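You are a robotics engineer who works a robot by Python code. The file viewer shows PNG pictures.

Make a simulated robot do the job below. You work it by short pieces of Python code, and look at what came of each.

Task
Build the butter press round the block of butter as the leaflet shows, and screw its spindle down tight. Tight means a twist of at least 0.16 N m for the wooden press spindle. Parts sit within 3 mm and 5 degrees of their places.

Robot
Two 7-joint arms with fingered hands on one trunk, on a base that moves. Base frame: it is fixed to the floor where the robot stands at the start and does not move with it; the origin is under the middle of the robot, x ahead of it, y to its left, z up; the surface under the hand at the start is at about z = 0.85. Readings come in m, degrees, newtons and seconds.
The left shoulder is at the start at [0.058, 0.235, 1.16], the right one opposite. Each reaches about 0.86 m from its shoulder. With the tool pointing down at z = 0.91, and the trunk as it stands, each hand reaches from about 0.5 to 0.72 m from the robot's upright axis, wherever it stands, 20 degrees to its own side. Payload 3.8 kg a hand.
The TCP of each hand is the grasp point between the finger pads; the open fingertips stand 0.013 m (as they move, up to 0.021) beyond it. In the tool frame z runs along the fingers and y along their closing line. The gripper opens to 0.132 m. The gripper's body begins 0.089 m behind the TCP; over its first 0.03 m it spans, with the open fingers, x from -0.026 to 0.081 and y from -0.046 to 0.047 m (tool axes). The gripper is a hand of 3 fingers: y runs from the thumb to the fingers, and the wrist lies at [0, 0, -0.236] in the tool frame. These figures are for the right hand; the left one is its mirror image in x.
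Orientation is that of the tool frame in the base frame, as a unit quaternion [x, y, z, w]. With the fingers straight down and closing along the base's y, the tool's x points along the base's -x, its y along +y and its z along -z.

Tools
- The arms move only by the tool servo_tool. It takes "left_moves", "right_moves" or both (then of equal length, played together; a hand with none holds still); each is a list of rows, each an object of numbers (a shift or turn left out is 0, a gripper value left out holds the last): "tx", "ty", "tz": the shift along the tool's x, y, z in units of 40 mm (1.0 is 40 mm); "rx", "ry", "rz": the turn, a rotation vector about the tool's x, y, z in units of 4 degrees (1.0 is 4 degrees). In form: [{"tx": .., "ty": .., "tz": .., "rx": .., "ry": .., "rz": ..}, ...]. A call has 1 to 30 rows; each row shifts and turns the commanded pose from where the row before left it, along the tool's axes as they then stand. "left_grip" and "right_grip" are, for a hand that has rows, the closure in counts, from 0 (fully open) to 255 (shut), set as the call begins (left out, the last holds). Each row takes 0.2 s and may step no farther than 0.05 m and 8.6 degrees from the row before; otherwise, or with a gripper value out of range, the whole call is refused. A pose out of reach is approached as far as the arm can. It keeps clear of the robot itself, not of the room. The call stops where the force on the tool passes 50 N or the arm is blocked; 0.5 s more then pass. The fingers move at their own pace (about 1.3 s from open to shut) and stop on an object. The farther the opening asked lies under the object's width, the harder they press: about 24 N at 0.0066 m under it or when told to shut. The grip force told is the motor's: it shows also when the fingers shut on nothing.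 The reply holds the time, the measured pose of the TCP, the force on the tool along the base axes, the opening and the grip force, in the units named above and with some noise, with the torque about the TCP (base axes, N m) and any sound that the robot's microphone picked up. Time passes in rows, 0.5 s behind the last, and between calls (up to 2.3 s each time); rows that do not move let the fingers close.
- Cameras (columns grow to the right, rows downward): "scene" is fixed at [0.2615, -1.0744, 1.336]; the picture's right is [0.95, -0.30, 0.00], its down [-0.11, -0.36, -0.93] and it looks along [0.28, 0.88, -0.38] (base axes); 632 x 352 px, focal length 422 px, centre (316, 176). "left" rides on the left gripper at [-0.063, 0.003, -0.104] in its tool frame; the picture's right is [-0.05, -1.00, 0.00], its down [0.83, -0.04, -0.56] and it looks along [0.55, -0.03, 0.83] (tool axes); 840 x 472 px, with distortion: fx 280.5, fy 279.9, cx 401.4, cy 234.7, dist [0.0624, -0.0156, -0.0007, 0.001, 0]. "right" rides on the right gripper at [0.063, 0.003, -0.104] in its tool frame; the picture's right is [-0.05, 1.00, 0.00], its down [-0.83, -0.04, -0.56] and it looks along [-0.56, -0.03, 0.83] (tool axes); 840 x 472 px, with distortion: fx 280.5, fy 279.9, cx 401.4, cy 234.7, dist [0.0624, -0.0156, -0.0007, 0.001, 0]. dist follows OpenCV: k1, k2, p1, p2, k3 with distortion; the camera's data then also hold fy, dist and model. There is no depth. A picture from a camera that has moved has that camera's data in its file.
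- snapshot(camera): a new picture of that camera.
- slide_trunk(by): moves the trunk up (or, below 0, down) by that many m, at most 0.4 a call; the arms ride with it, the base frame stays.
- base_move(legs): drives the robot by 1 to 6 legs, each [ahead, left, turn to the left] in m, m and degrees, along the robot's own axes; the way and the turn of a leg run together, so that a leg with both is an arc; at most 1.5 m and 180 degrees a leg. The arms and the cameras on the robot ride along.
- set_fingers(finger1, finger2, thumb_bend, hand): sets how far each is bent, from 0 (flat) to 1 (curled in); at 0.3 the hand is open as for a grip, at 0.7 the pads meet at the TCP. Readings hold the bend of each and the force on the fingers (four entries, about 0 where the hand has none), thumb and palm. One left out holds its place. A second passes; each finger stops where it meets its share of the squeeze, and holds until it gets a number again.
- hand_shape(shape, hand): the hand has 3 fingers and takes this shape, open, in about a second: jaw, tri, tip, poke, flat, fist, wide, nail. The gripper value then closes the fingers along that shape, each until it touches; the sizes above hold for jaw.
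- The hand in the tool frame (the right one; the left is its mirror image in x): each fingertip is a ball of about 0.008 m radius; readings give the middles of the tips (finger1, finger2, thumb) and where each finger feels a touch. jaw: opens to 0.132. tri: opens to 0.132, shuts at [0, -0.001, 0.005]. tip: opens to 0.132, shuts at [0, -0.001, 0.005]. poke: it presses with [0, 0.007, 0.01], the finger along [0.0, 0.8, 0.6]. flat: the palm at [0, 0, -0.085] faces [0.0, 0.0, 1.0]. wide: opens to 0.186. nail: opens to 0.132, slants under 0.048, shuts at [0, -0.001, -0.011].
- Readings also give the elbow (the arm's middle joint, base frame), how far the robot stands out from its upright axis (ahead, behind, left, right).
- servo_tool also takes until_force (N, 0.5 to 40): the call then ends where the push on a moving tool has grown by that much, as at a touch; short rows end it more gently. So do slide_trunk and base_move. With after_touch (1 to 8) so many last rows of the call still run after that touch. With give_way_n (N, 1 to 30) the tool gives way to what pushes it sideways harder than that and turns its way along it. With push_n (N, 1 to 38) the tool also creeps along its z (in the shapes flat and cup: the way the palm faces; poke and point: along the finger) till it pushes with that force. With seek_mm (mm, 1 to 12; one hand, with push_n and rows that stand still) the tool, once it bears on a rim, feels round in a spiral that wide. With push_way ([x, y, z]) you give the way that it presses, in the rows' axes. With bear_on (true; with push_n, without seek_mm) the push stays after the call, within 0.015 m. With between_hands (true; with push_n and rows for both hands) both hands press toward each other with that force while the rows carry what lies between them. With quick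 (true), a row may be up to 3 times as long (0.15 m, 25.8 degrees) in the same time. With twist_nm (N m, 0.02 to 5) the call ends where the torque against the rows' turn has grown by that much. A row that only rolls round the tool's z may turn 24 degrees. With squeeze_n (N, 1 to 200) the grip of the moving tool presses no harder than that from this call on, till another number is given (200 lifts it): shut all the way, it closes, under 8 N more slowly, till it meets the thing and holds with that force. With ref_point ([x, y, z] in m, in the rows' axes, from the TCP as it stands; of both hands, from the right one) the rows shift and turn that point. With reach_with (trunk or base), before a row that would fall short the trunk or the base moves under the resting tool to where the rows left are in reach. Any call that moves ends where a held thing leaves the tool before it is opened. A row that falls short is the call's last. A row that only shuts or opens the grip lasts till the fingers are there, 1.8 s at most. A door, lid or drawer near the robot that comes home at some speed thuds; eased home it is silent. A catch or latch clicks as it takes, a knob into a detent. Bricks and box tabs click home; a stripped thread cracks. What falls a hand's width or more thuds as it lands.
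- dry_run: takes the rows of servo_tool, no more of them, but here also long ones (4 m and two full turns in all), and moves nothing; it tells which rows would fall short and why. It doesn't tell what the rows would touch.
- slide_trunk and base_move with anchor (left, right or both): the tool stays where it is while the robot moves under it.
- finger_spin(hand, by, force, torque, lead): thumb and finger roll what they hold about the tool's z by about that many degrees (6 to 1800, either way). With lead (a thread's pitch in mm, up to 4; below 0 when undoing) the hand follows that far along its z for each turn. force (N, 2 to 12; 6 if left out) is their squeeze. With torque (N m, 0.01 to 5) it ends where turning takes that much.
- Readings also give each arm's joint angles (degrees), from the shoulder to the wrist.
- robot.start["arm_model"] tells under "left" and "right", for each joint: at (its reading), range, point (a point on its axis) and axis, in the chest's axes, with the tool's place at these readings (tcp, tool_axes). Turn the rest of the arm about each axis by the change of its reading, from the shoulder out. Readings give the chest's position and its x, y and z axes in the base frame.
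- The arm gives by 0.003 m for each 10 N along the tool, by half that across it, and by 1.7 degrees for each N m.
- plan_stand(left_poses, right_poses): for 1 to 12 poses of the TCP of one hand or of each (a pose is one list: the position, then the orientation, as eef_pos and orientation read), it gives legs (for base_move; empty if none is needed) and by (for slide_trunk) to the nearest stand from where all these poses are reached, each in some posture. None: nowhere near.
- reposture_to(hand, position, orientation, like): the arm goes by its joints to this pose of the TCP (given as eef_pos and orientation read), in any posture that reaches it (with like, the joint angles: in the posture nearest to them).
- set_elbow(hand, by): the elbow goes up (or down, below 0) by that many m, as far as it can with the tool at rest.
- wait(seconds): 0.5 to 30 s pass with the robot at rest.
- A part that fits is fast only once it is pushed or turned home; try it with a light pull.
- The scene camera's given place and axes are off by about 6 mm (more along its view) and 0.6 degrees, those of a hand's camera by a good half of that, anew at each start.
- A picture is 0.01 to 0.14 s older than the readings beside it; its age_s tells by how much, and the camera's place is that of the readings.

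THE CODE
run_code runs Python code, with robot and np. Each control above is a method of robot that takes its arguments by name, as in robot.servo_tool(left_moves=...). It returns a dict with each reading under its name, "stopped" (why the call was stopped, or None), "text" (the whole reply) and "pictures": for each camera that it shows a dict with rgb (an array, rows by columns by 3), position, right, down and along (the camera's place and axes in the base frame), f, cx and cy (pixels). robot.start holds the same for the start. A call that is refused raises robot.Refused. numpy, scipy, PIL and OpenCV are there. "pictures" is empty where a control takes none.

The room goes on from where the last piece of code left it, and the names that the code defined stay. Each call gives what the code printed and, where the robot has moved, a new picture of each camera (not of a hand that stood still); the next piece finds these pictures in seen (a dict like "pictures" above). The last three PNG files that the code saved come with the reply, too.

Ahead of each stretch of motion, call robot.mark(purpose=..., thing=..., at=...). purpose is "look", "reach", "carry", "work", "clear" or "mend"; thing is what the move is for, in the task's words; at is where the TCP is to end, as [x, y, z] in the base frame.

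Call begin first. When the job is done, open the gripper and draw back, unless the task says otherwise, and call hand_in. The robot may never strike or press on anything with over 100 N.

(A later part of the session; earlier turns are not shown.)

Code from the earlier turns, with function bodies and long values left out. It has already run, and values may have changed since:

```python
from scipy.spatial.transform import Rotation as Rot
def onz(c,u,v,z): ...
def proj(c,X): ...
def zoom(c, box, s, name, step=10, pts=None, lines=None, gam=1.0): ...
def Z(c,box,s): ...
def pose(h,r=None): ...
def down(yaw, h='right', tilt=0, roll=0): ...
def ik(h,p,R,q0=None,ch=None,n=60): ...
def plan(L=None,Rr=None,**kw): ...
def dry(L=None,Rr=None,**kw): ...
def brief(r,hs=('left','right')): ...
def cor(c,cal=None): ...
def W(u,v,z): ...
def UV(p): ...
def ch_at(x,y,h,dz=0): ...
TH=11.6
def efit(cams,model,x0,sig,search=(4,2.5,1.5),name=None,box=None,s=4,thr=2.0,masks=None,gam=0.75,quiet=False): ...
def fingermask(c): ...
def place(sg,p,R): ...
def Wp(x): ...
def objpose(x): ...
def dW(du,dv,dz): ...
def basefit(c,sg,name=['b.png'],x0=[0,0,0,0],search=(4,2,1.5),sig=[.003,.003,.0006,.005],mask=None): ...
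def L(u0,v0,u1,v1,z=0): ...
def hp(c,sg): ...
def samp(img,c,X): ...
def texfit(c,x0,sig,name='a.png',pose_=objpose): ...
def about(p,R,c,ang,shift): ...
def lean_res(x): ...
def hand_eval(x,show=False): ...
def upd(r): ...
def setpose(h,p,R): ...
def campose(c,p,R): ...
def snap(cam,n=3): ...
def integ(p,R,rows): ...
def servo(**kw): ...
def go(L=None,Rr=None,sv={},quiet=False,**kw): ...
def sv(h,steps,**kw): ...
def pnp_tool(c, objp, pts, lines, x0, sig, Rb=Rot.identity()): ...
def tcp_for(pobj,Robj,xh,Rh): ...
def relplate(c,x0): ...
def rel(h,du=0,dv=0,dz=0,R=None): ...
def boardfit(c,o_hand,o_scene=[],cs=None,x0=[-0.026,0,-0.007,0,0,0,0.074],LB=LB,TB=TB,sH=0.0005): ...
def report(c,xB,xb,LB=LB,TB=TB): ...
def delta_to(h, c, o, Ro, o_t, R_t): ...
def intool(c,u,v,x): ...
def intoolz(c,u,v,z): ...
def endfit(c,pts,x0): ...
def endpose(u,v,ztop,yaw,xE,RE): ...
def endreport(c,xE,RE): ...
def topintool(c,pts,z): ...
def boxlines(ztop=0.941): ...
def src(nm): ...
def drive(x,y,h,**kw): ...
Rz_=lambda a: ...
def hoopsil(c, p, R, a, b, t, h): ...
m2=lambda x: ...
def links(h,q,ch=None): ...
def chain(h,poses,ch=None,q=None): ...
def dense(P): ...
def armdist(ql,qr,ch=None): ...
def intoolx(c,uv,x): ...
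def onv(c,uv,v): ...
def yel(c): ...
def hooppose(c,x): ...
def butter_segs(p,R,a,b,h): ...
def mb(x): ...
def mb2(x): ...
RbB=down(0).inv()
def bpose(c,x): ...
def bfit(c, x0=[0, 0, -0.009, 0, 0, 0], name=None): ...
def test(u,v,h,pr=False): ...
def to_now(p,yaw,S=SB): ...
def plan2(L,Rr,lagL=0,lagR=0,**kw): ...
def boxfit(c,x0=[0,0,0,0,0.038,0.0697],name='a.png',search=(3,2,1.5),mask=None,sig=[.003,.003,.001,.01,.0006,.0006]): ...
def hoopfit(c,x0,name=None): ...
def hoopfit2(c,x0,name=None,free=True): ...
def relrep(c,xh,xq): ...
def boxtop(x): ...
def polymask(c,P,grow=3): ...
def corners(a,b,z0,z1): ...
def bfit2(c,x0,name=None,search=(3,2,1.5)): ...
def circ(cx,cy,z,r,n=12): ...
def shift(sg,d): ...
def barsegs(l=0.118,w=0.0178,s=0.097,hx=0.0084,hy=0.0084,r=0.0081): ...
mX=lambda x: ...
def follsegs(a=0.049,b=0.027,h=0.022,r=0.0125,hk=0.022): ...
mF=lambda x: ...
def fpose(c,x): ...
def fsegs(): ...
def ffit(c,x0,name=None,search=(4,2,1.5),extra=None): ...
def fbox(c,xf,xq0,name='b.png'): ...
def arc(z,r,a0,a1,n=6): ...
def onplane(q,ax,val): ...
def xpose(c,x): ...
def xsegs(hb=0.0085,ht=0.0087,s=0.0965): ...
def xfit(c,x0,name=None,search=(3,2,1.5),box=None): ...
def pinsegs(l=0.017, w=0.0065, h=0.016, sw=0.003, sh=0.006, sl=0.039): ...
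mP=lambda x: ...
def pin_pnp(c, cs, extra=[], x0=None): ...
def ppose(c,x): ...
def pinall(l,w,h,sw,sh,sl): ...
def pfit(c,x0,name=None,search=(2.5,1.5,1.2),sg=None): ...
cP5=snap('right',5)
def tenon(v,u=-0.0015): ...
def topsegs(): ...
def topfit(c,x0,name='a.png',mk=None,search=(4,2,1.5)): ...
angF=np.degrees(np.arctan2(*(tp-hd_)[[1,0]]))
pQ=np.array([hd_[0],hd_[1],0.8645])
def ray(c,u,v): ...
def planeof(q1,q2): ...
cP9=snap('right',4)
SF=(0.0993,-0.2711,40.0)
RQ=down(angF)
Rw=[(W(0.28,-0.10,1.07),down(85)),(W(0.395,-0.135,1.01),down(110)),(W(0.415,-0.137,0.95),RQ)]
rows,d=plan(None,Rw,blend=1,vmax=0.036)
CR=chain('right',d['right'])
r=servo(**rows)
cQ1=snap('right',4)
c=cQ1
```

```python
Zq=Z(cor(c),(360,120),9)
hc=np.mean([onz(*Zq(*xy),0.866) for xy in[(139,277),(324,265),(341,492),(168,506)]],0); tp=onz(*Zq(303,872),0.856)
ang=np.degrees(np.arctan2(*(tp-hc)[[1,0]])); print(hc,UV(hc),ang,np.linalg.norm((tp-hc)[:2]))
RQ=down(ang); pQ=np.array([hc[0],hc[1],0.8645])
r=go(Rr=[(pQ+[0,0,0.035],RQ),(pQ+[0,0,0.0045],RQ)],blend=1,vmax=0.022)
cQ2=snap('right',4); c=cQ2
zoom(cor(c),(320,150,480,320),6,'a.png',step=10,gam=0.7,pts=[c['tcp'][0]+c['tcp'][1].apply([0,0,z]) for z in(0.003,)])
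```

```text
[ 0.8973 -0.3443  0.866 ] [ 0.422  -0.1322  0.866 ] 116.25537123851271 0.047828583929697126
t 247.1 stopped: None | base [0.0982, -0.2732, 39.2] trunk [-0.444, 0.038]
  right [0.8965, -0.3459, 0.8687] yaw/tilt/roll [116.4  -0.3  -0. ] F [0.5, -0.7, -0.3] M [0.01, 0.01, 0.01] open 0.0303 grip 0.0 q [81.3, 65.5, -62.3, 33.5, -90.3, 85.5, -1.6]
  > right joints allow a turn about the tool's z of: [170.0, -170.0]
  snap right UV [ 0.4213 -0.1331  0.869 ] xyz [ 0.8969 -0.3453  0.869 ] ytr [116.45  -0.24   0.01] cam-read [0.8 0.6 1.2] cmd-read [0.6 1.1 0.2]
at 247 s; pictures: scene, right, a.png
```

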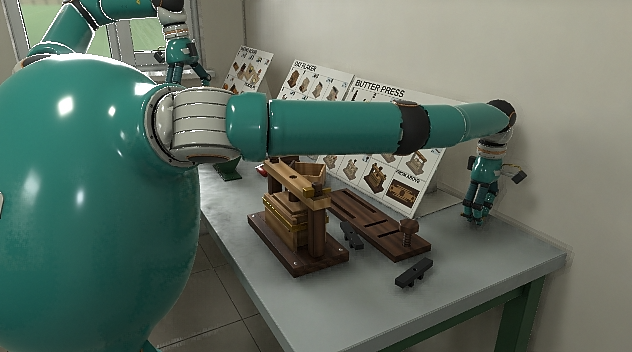

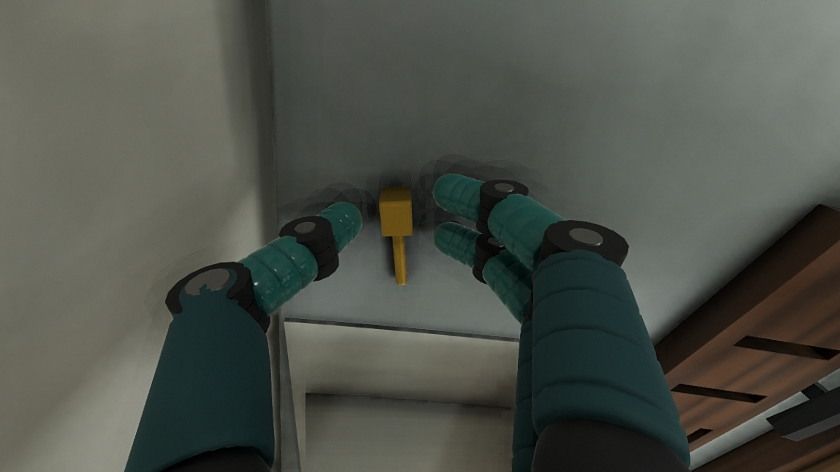

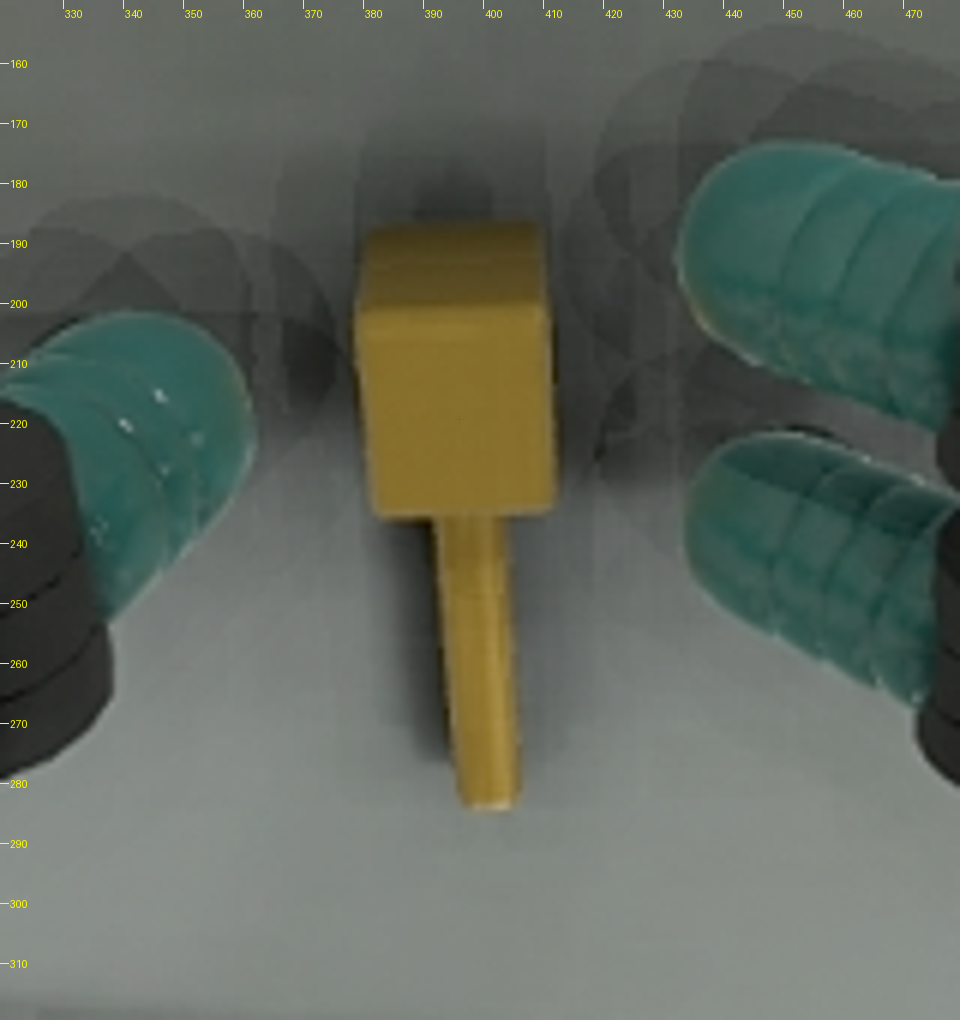

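```python
Pt=topintool(c,[(378.5,201.8),(410.5,199.8),(412.0,234.3),(381.7,236.3)],0.866); m=Pt.mean(0); print(m)
p,R=pose('right'); st=R.apply([m[0]+0.0002,m[1]+0.0003,0]); st[2]=0.8645-c['tcp'][0][2]
r=sv('right',[st/2,st/2])
r=sv('right',[dW(0,0,0)]*3,grip=242,squeeze_n=12); print(r['right_touch'])
ff=r['right_finger forces']
robot.mark(purpose='carry',thing='second brass pin',at=[float(x) for x in W(-0.026,0.0963,1.015)])
if min(ff[0],ff[1])>1.5:
    r=sv('right',[dW(0,0,0.004),dW(0,0,0.008),dW(-0.002,0,0.008)])
cQ3=snap('right',4)
zoom(cor(cQ3),(320,150,480,320),6,'a.png',step=10,gam=0.7)
```

```text
[ 0.0004 -0.0002  0.003 ]
t 247.8 stopped: None | base [0.0982, -0.2732, 39.2] trunk [-0.444, 0.038]
  right [0.8975, -0.3452, 0.8652] yaw/tilt/roll [116.4  -0.3  -0. ] F [0.4, -0.1, -0.2] M [-0.01, -0.01, 0.03] open 0.0303 grip 0.0 q [81.0, 65.0, -62.3, 33.0, -90.3, 85.0, -1.8]
  > right joints allow a turn about the tool's z of: [170.0, -170.0]
   UV [ 0.4217 -0.1331  0.8646] tips [[0.0122, 0.0233, 0.0051], [-0.0114, 0.0239, 0.0048], [-0.0001, -0.0242, 0.0042]] ff [0.0, 0.0, 0.0, 0.0, 0.0, 0.1]
t 249.1 stopped: None | base [0.0982, -0.2732, 39.2] trunk [-0.444, 0.038]
  right [0.8975, -0.3452, 0.8651] yaw/tilt/roll [116.4  -0.3  -0. ] F [0.1, 0.4, 1.4] M [-0.02, -0.02, -0.02] open 0.0111 grip 8.4 q [81.0, 65.0, -62.3, 33.1, -90.3, 85.0, -1.7]
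  > right joints allow a turn about the tool's z of: [170.0, -170.0]
   UV [ 0.4218 -0.1331  0.8648] tips [[0.0116, 0.0132, 0.0048], [-0.0119, 0.0125, 0.0039], [0.0001, -0.012, 0.0026]] ff [6.3, 3.9, 0.0, 0.0, 10.2, 0.1]
[[0.0085, 0.0076, 0.0046], [-0.0077, 0.0088, 0.0041], [-0.0003, -0.0055, 0.004]]
t 250.2 stopped: None | base [0.0981, -0.2732, 39.2] trunk [-0.444, 0.038]
  right [0.8956, -0.3468, 0.8849] yaw/tilt/roll [116.4  -0.3  -0. ] F [1.0, 0.2, -0.7] M [-0.02, -0.01, -0.04] open 0.0112 grip 8.2 q [81.9, 67.4, -62.1, 36.5, -90.2, 86.8, -0.1]
  > right joints allow a turn about the tool's z of: [170.0, -170.0]
   UV [ 0.4198 -0.1335  0.8848] tips [[0.0116, 0.0132, 0.0048], [-0.0119, 0.0125, 0.0039], [0.0003, -0.0127, 0.0031]] ff [4.8, 3.0, 0.0, 0.0, 7.4, 0.0]
  snap right UV [ 0.4199 -0.1339  0.885 ] xyz [ 0.8956 -0.3464  0.885 ] ytr [116.34  -0.21  -0.01] cam-read [0.5 0.4 0.9] cmd-read [-0.1  0.8 -0.1]
at 250 s; pictures: scene, right, a.png
```

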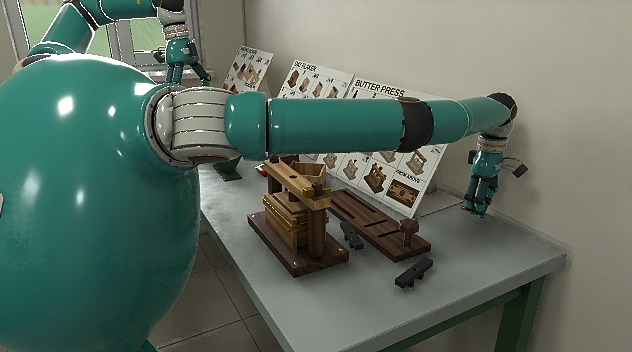

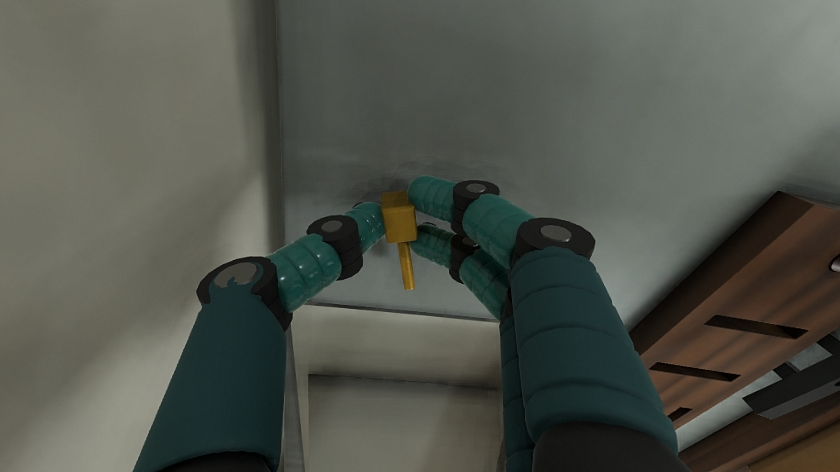

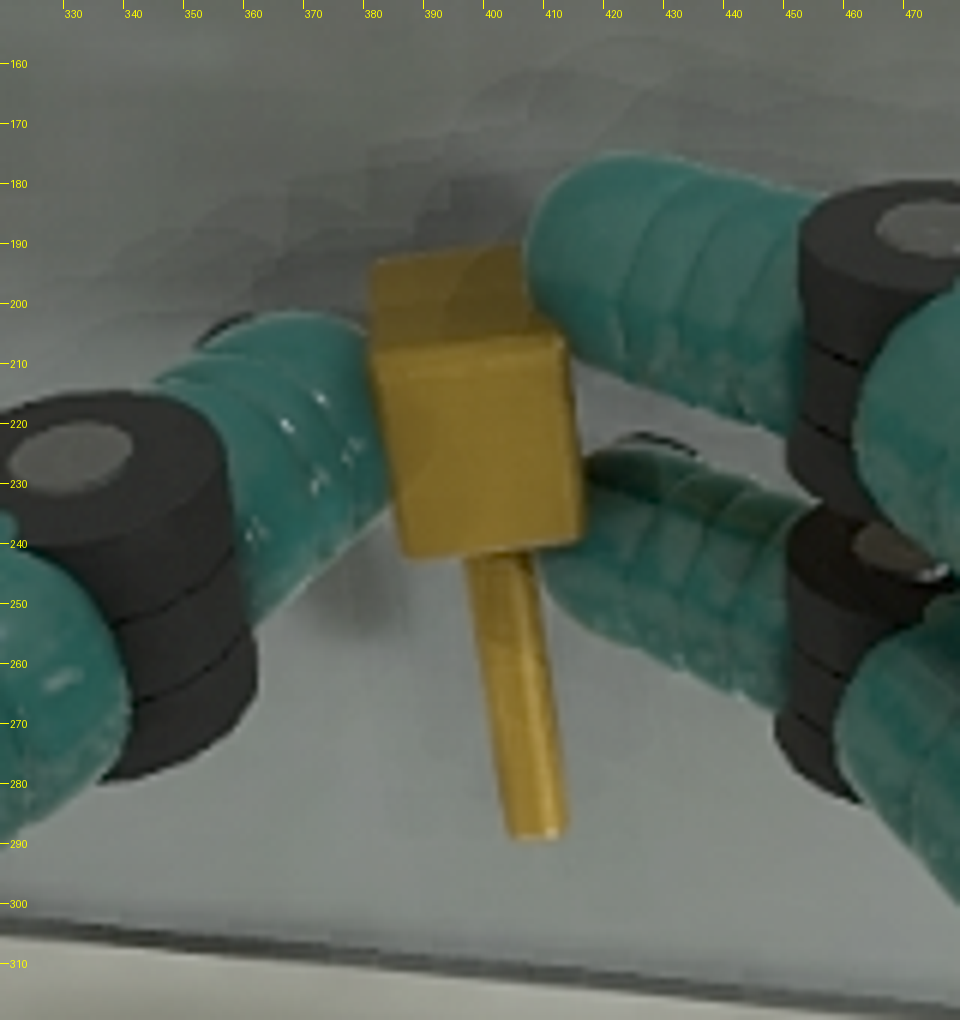

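```python
SC=(0.0234,-0.0009,3.0)
xq3=pfit(cQ3,[-0.0003,0.0012,0.0147,0,0.0,-0.075],'a.png')
pC,yC=to_now(W(-0.072,0.094,1.085),7.3,SC); print(UV(pC),yC)
Rw=[(W(0.405,-0.14,0.98),down(114)),(W(0.29,-0.11,1.065),down(88)),(pC,down(yC))]
dry(Rr=Rw,blend=1,vmax=0.036)
r=go(Rr=Rw,blend=1,vmax=0.036)
if not r['stopped'] and r['right_finger forces'][4]>4:
    r=drive(*SC)
    cQ4=snap('right',4); xq4=pfit(cQ4,xq3,'b.png')
```

```text
fit [-0.0012  0.0014  0.0162  0.0118  0.0197 -0.0563] n 60 med|e| 0.22 sd [0.0003 0.0002 0.0005 0.0144 0.0059 0.0044]
[0.0587 0.0405 1.085 ] 43.5
rows {'right_moves': 16} every row is in reach
right fingertips at the last pose, as now bent (base frame): [[0.491, -0.246, 1.082], [0.508, -0.229, 1.083], [0.517, -0.256, 1.084]]
right my ik [111.7  89.7 -63.8 130.  -60.6  97.2 154.9] 0.0
t 253.9 stopped: None | base [0.0982, -0.2733, 39.2] trunk [-0.444, 0.038]
  right [0.5097, -0.2455, 1.087] yaw/tilt/roll [43.3  0.2  0.3] F [0.7, -0.2, -0.4] M [0.01, 0.03, 0.02] open 0.0101 grip 8.2 q [101.6, 86.9, -51.3, 128.7, -61.8, 101.6, 156.8]
  > right joints allow a turn about the tool's z of: [20.0, -330.0]
t 257.3 stopped: None | base [0.0317, -0.0, 2.0] trunk [-0.444, 0.038]
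  left [0.3448, 0.1058, 1.101] yaw/tilt/roll [-81.9  12.1   0.1] F [0.2, -0.2, -0.1] M [-0.02, 0.01, -0.01] open 0.0751 grip 0.1 q [121.0, 72.7, -67.0, 129.6, -58.8, 82.0, 93.1]
  right [0.3725, -0.2298, 1.0872] yaw/tilt/roll [6.  0.1 0.3] F [-0.4, -0.2, -0.1] M [-0.05, 0.0, 0.01] open 0.0101 grip 8.4 q [101.5, 87.1, -51.3, 128.7, -61.7, 101.5, 156.6]
[0.395, 0.28, 0.503, 0.566] [0.0398, -0.0007, 1.1484]
  snap right UV [-0.0696  0.0854  1.0872] xyz [ 0.3721 -0.2301  1.0872] ytr [5.94 0.2  0.31] cam-read [-1.3 -0.8 -0.1] cmd-read 
fit [-0.0005  0.0008  0.0158  0.0345  0.0051 -0.0467] n 60 med|e| 0.25 sd [0.0003 0.0003 0.0004 0.0168 0.0058 0.0047]
at 257 s; pictures: scene, right, left, a.png, b.png
```

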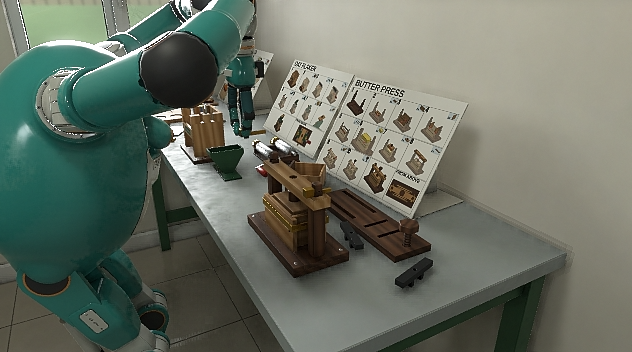

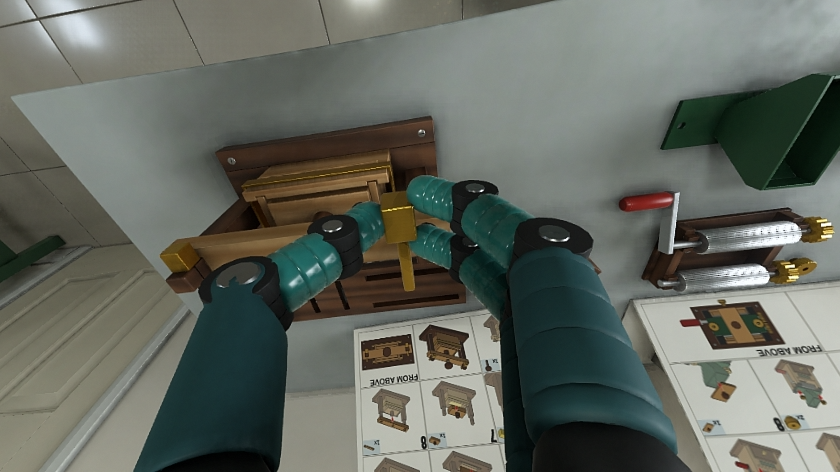

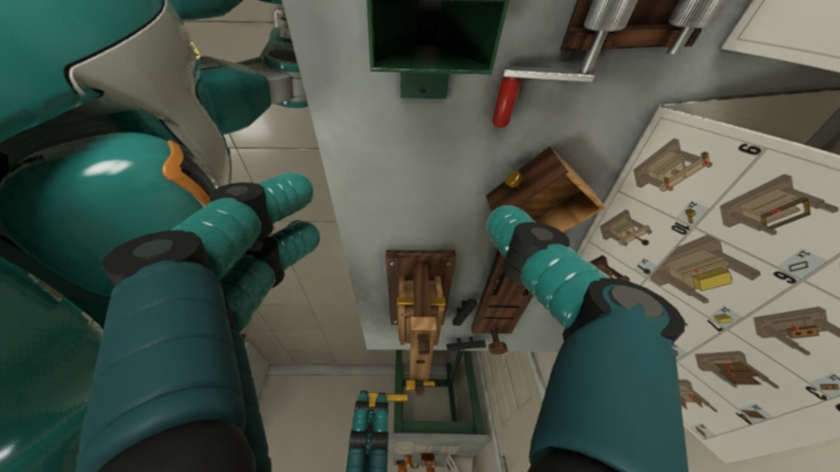

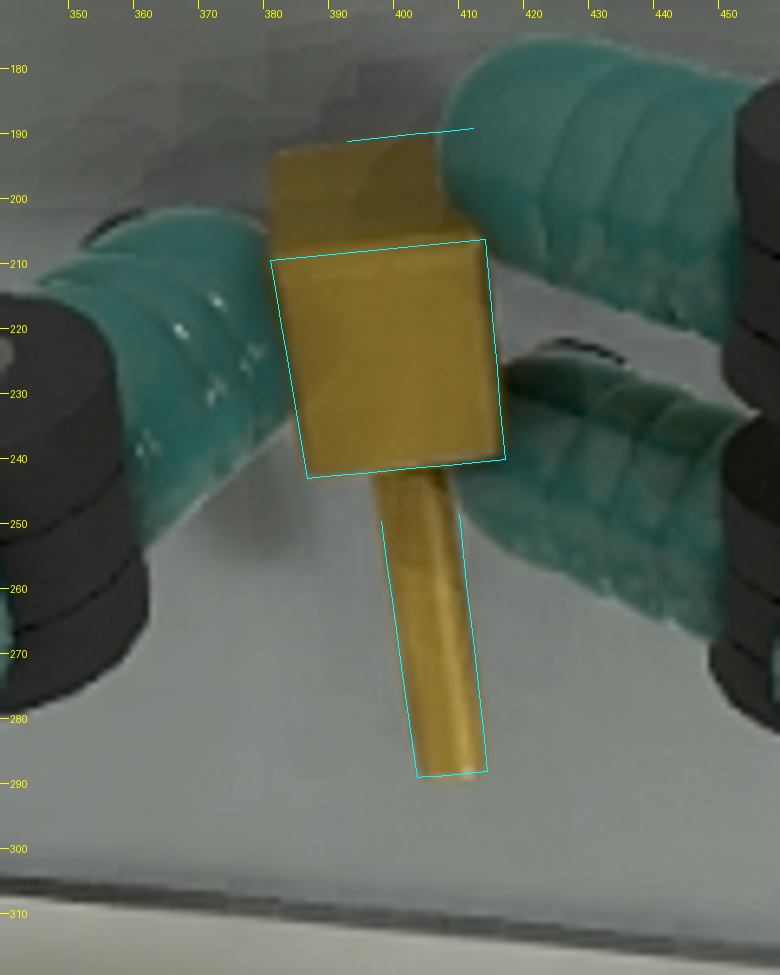

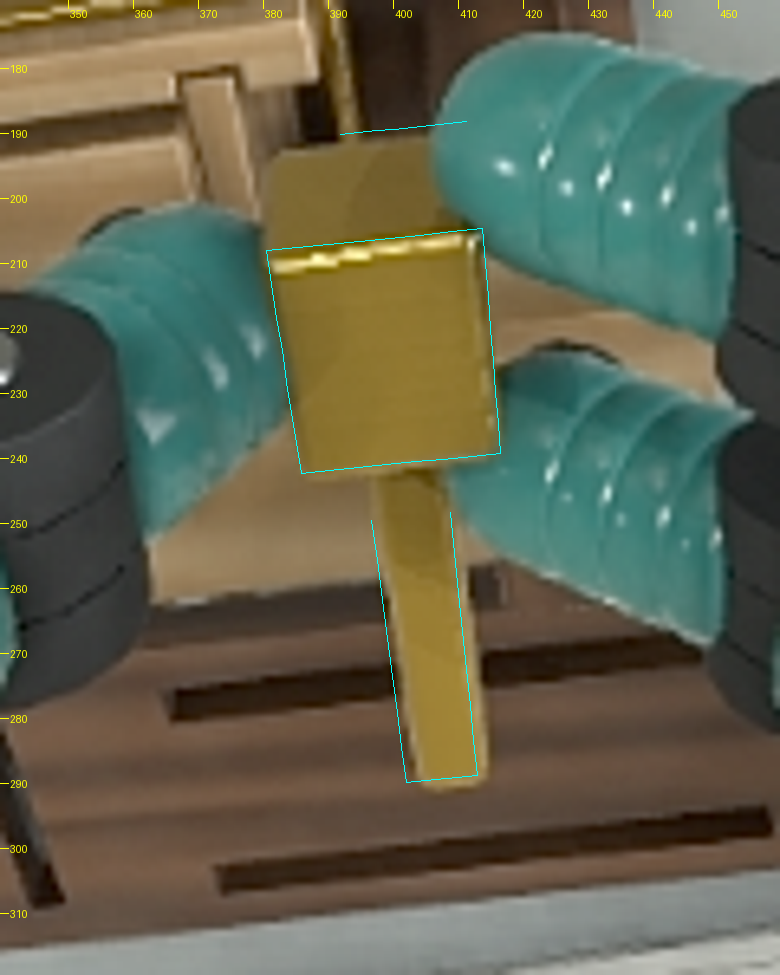

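```python
def intoolz(c,uv,z):
    cc=cor(c); p,R=c['tcp']; a,d=ray(cc,*uv); a=R.inv().apply(a-p); d=R.inv().apply(d); return a+d*(z-a[2])/d[2]
c=cQ4
root=intoolz(c,(402.0,242),0.0087); tip=intoolz(c,(409.0,290.3),0.0087); hc=np.mean([intoolz(c,uv,-0.0013) for uv in[(380.5,209.7),(413.3,205.5),(416,239.7),(386,243)]],0)
print(root,tip,hc,np.degrees(np.arctan2(tip[1]-root[1],root[0]-tip[0])),np.degrees(np.arctan2(tip[1]-hc[1],hc[0]-tip[0])))
c1=cP5; print('first pin',intoolz(c1,(401.4,242),0.0087),intoolz(c1,(403.6,288.7),0.0087))
yw=np.degrees(np.arctan2(tip[1]-hc[1],hc[0]-tip[0]))
xpin2=np.array([hc[0],hc[1],0.0147,0,-0.005,-np.radians(yw)])
print(proj(cor(c),np.array(place([((0.0484,0,0.006),(0.0086,0,0.016))],*ppose(c,xpin2))).reshape(-1,3)))
sg=[L(-0.061,-0.1205,-0.061,0.1205,0),L(-0.061,0.1205,-0.02,0.1205,0),L(-0.061,-0.1205,-0.03,-0.1205,0)]+circ(-0.0495,0.1075,0.0005,0.0035,8)+circ(-0.0495,-0.1075,0.0005,0.0035,8)
for nm,uv,P in[('screwL',(421,133.5),(-0.0495,0.1075)),('screwR',(231.5,161),(-0.0495,-0.1075))]: print(nm,UV(onz(cor(c),*uv,0.873))[:2]-P)
zoom(cor(c),(140,100,460,320),4,'a.png',step=20,gam=0.7,lines=place(sg,W(0,0,0.872),Rz_(TH))+place(topsegs(),W(0,0,1.0005),Rz_(TH)))
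```

```text
[-0.0161  0.0018  0.0087] [-0.0483  0.0041  0.0087] [-0.0003  0.0012 -0.0013] 4.013202668101144 3.3638050574925957
first pin [-0.016   0.0015  0.0087] [-0.047   0.0012  0.0087]
[[409.0624 291.0067]
 [401.1527 241.6946]]
screwL [ 0.0007 -0.    ]
screwR [0.0004 0.0002]
at 257 s; pictures: a.png
```

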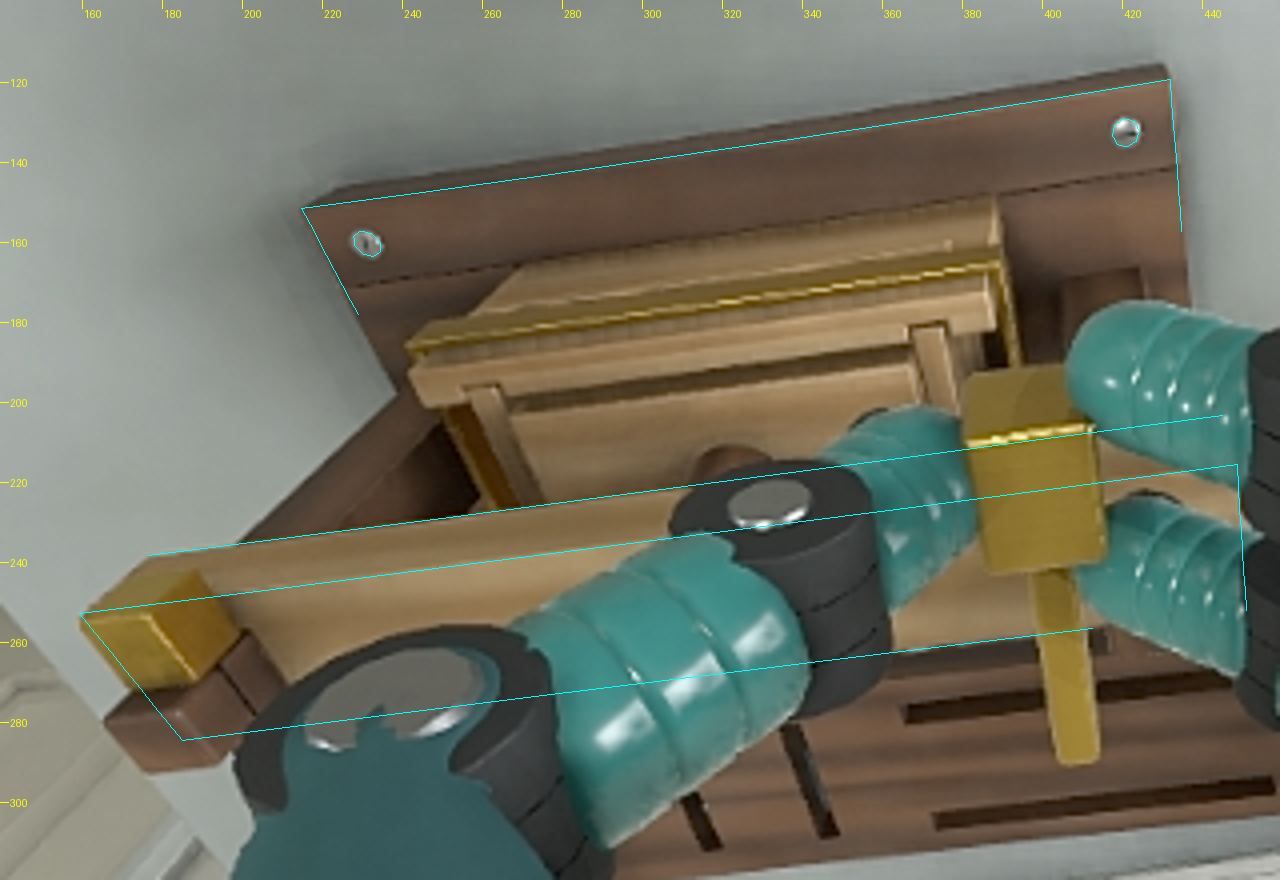

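```python
xpin2=np.array([-0.0003,0.001,0.0147,0,-0.002,-np.radians(3.7)])
Rh=Rot.from_rotvec(xpin2[3:])*RbB
pt,Rt=tcp_for(W(-0.0625,0.0965,1.003),Rz_(TH),xpin2,Rh); print(UV(pt),(Rt*RbB).as_euler('ZYX',degrees=True))
r=go(Rr=[(pt+dW(-0.005,0,0.025),Rt),(pt,Rt)],blend=1,vmax=0.018)
cQ5=snap('right',5); c=cQ5
def topfit2(c,x0,name='b.png',search=(4,2,1.5)):
    m=fingermask(c); m[185:295,378:420]=True
    sg=[L(-0.0178,-0.08,-0.0178,0.1175),L(0.0178,-0.07,0.0178,0.1175),L(-0.0178,-0.08,-0.0178,0.1175,-0.0207),L(-0.0178,0.1175,0.0178,0.1175)]; out=[]
    for a,b in sg:
        P=np.linspace(a,b,5) if np.linalg.norm(np.subtract(a,b))>0.1 else np.array([a,b]); out+=[(tuple(P[i]),tuple(P[i+1])) for i in range(len(P)-1)]
    return efit([c],lambda x:place(out,W(x[0],x[1],1.0005+x[2]),Rz_(TH+x[3])),x0,[.003,.003,.002,1],search=search,masks=[m],name=[name],gam=0.7)
xt=topfit2(c,[0,0,-0.001,0])
zoom(cor(c),(365,250,455,345),10,'a.png',step=10,gam=0.5)
```

```text
[-0.0628  0.0955  1.0177] [ 7.9     0.1145 -0.0037]
t 258.9 stopped: None | base [0.0317, 0.0002, 2.0] trunk [-0.444, 0.038]
  right [0.3766, -0.2171, 1.0151] yaw/tilt/roll [ 7.8  0.1 -0.1] F [0.3, 0.1, 0.2] M [0.0, 0.03, 0.01] open 0.0101 grip 8.0 q [93.7, 84.0, -55.2, 133.6, -71.8, 94.6, 157.5]
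  > right joints allow a turn about the tool's z of: [10.0, -330.0]
  snap right UV [-0.0629  0.0968  1.0161] xyz [ 0.3763 -0.2175  1.0161] ytr [ 7.85  0.03 -0.14] cam-read [-1.4  0.3  1.4] cmd-read [ 0.  -1.2  1.8]
fit [ 0.0006  0.0009 -0.0021 -0.1738] n 144 med|e| 0.33 sd [0.0003 0.0001 0.0003 0.0499]
b.png (89, 235, 461, 354) 3.4946236559139785
at 259 s; pictures: scene, right, b.png, a.png
```

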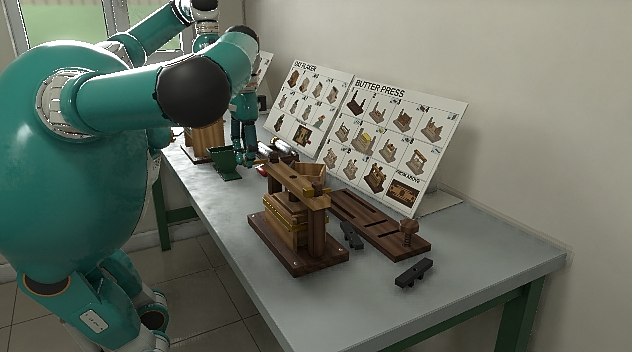

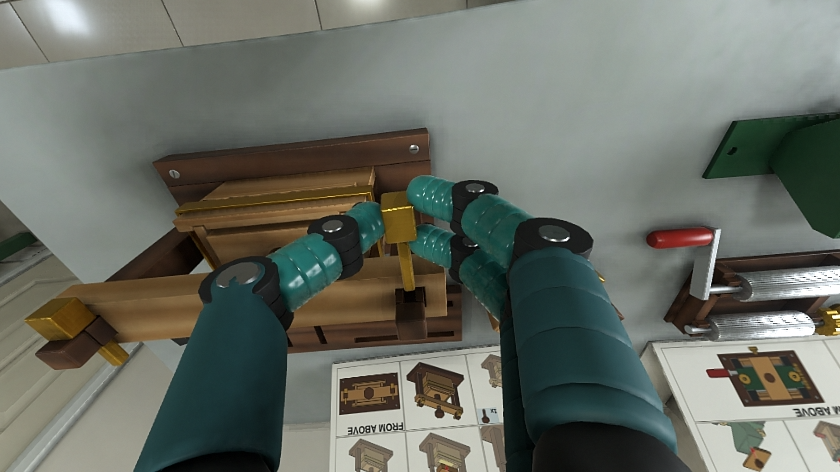

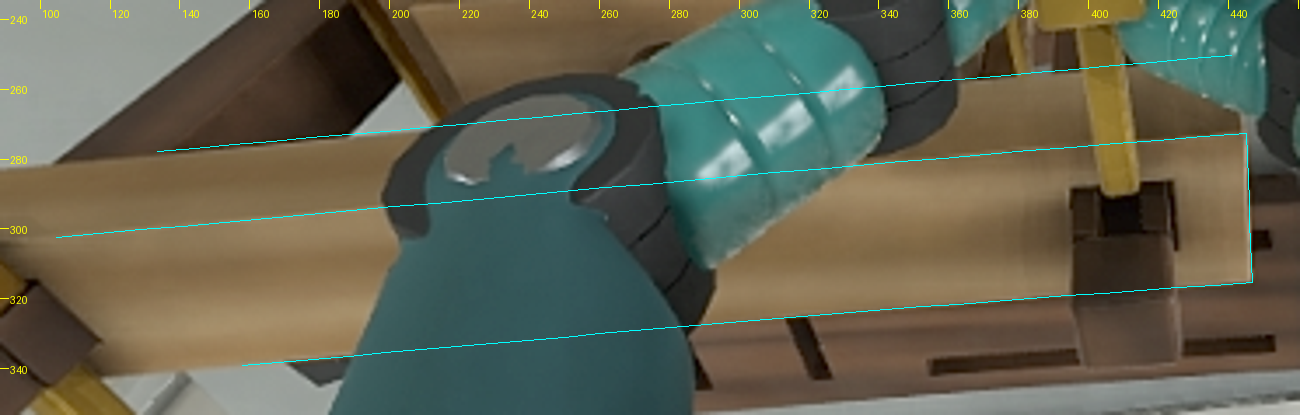

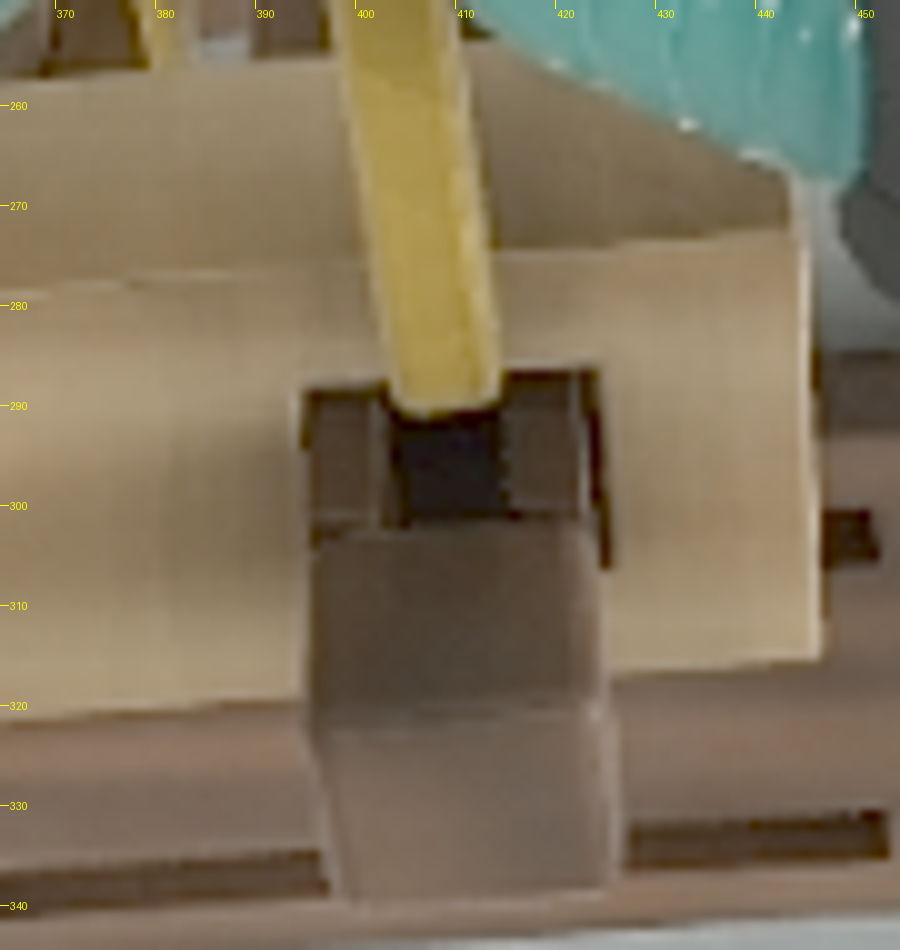

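```python
Zc=Z(cor(c),(365,250),10)
hl,hr=onplane(Zc(382,470),0,xt[0]-0.0077),onplane(Zc(505,462),0,xt[0]-0.0077); tl=[onplane(Zc(*xy),0,xt[0]-0.0077) for xy in[(308,650),(610,635)]]
o,Ro=ppose(c,xpin2); tp=UV(onz(*Zc(447,408),o[2]+0.006)); rt=UV(onz(*Zc(393,5),o[2]+0.006))
print(hl,hr,tl,'tip',tp,'root',rt,np.degrees(np.arctan2(tp[1]-rt[1],tp[0]-rt[0])))
dv=((hl[1]+hr[1])/2+(tl[0][1]+tl[1][1])/2)/2-tp[1]; print(dv)
r=sv('right',[dW(0.002,dv,-0.0005),dW(0.002,0,0)])
cQ6=snap('right',5); c=cQ6
zoom(cor(c),(365,250,455,345),10,'a.png',step=10,gam=0.5)
```

```text
[-0.0071  0.0934  1.0046] [-0.0071  0.1004  1.0047] [array([-0.0071,  0.0894,  1.017 ]), array([-0.0071,  0.1054,  1.0175])] tip [-0.0144  0.0978  1.0074] root [-0.0419  0.0979  1.0074] -0.16840731595643438
-0.0006128242801797662
t 259.5 stopped: None | base [0.0317, 0.0002, 2.0] trunk [-0.444, 0.038]
  right [0.3801, -0.218, 1.0158] yaw/tilt/roll [ 7.8 -0.  -0.1] F [0.3, -1.2, -0.4] M [0.01, 0.05, 0.0] open 0.0101 grip 7.9 q [93.6, 83.6, -55.4, 132.9, -72.1, 94.7, 157.1]
  > right joints allow a turn about the tool's z of: [10.0, -330.0]
   UV [-0.0589  0.0955  1.0162] tips [[0.012, 0.0118, 0.0043], [-0.0118, 0.0125, 0.0047], [-0.0001, -0.0137, 0.0045]] ff [4.0, 3.3, 0.1, 0.1, 6.3, 0.1]
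  snap right UV [-0.0593  0.0956  1.016 ] xyz [ 0.3801 -0.218   1.016 ] ytr [ 7.84 -0.03 -0.1 ] cam-read [-0.6  0.1  0. ] cmd-read [ 0.4 -0.   0.4]
at 260 s; pictures: scene, right, a.png
```

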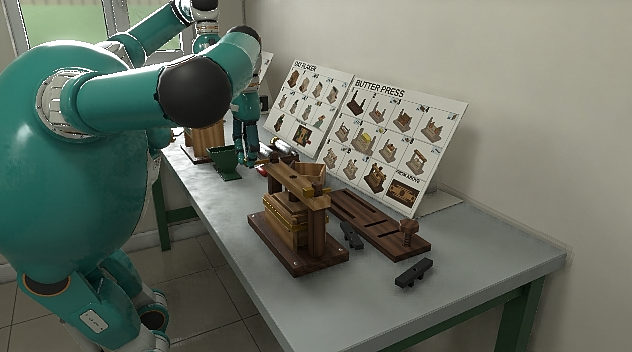

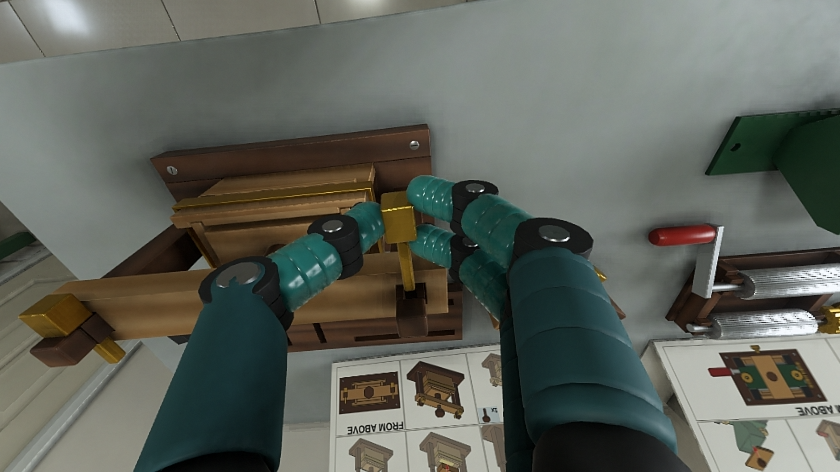

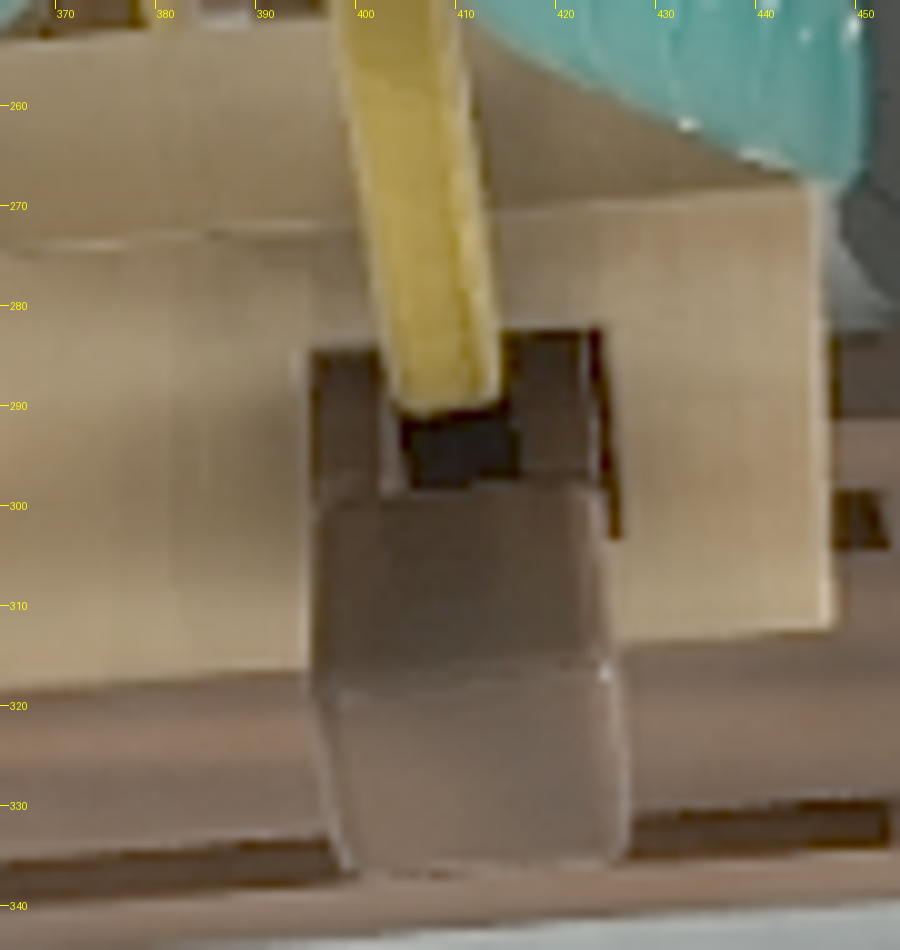

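```python
robot.mark(purpose='work',thing='second brass pin',at=[float(x) for x in pose('right')[0]+dW(0.042,0,0)])
r=sv('right',[dW(0.002,0,0)]*3+[dW(0.004,0,0)]*6+[dW(0.002,0,0)],until_force=3)
cQ7=snap('right',4); c=cQ7
zoom(cor(c),(340,170,480,330),6,'a.png',step=10,gam=0.55)
```

```text
t 261.9 stopped: None | base [0.0317, 0.0002, 2.0] trunk [-0.444, 0.038]
  right [0.4123, -0.2114, 1.0163] yaw/tilt/roll [ 7.8 -0.  -0.1] F [-0.7, 0.7, -0.6] M [0.01, 0.04, 0.04] open 0.0099 grip 11.9 q [93.9, 79.4, -56.6, 126.2, -74.6, 96.3, 154.3]
  > right joints allow a turn about the tool's z of: [20.0, -330.0]
   UV [-0.0268  0.0955  1.0163] tips [[0.012, 0.0118, 0.0043], [-0.0118, 0.0125, 0.0047], [0.0002, -0.0125, 0.004]] ff [6.4, 5.7, 0.1, 0.1, 10.0, 0.1]
  snap right UV [-0.0265  0.0954  1.0163] xyz [ 0.4122 -0.2115  1.0163] ytr [ 7.85 -0.05 -0.09] cam-read [ 0.3 -0.4 -0.1] cmd-read [-0.3 -0.1 -0. ]
at 262 s; pictures: scene, right, a.png
```

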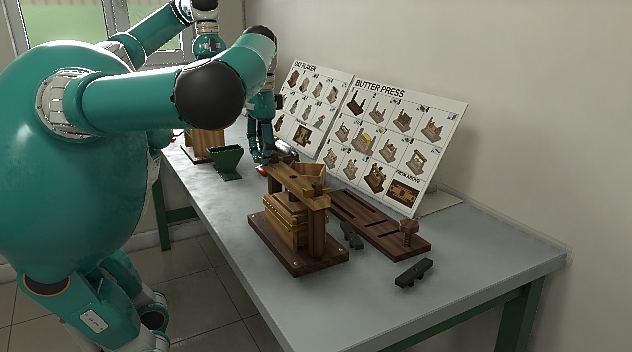

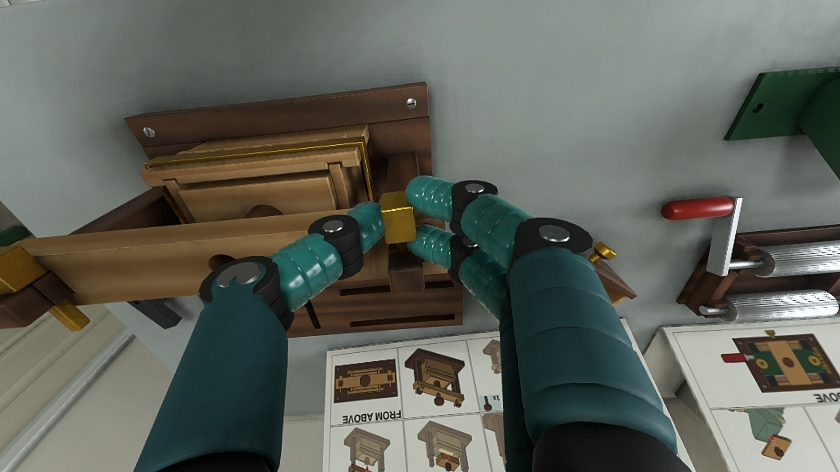

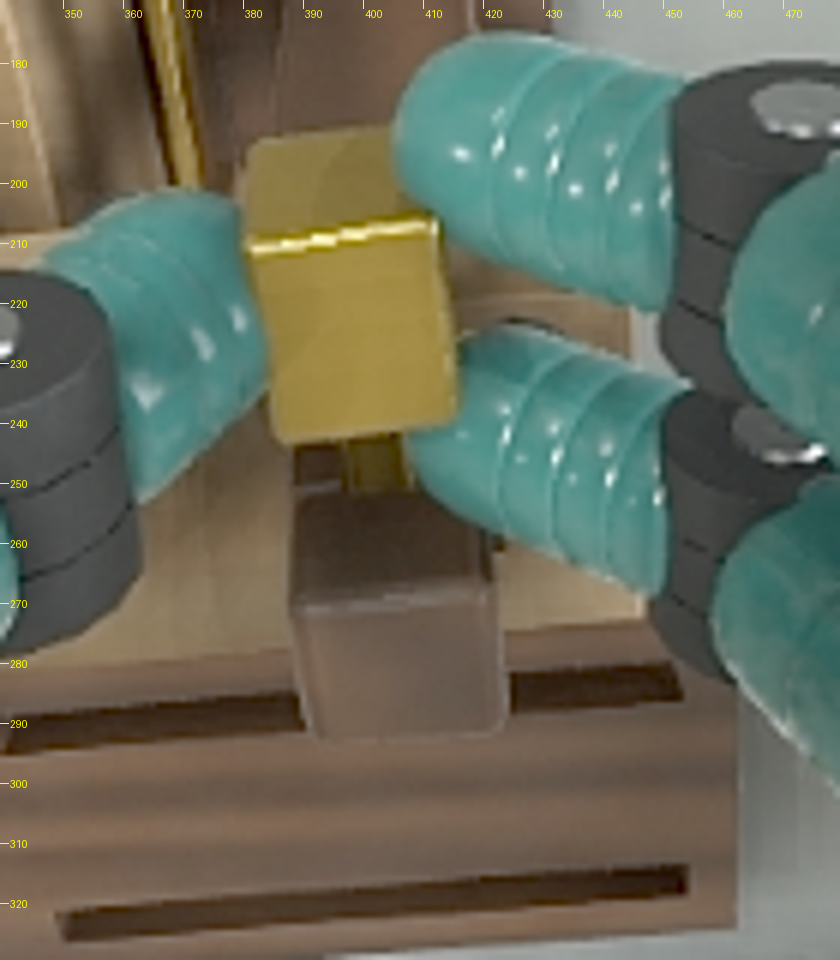

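```python
r=upd(robot.set_fingers(finger2=0.60,hand='right')); print(r['right_fingertips'],r['right_finger forces'],r['right_bend'],r['stopped'])
if r['right_fingertips'][1][1]>0.018:
    r=sv('right',[dW(0.003,0,0)]*2+[dW(0.002,0,0)]*6,until_force=5); print(r['text'][-200:])
cQ8=snap('right',5); c=cQ8
zoom(cor(c),(340,170,480,330),6,'a.png',step=10,gam=0.55)
```

```text
[[0.0118, 0.0129, 0.0053], [-0.0113, 0.0212, 0.003], [-0.0006, -0.0113, 0.0021]] [7.0, 0.0, 0.0, 0.1, 7.8, 0.0] [0.67, 0.62, 0.68] None
t 264.6 stopped: stopped in row 7 (right hand): the force on the tool changed by as much as was asked; the commanded pose now lies on the row's line, as far along as the tool got | base [0.0318, 0.0002, 2.0] trunk [-0.444, 0.038]
  right [0.4209, -0.2093, 1.016] yaw/tilt/roll [ 7.8 -0.  -0.1] F [-1.3, -1.4, -3.2] M [-0.03, 0.0, -0.02] open 0.012 grip 7.4 q [94.1, 78.3, -56.8, 124.2, -75.3, 96.8, 153.4]
  > right joints allow a turn about the tool's z of: [20.0, -330.0]
  > stopped in row 7 (right hand): the force on the tool changed by as much as was asked; the commanded pose now lies on the row's line, as far along as the tool got
   UV [-0.0176  0.0959  1.016 ] tips [[0.0118, 0.0129, 0.0053], [-0.0113, 0.0229, 0.0047], [-0.0006, -0.0113, 0.0021]] ff [7.4, 0.0, 0.1, 0.1, 7.0, 0.0]
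995, 0.0002], [0.283, 0.0086, 0.9591]]
stopped in row 7 (right hand): the force on the tool changed by as much as was asked; the commanded pose now lies on the row's line, as far along as the tool got
  snap right UV [-0.0177  0.0956  1.0161] xyz [ 0.4208 -0.2096  1.0161] ytr [ 7.85 -0.03 -0.1 ] cam-read [-0.3 -0.9  0.2] cmd-read
at 265 s; pictures: scene, right, a.png
```

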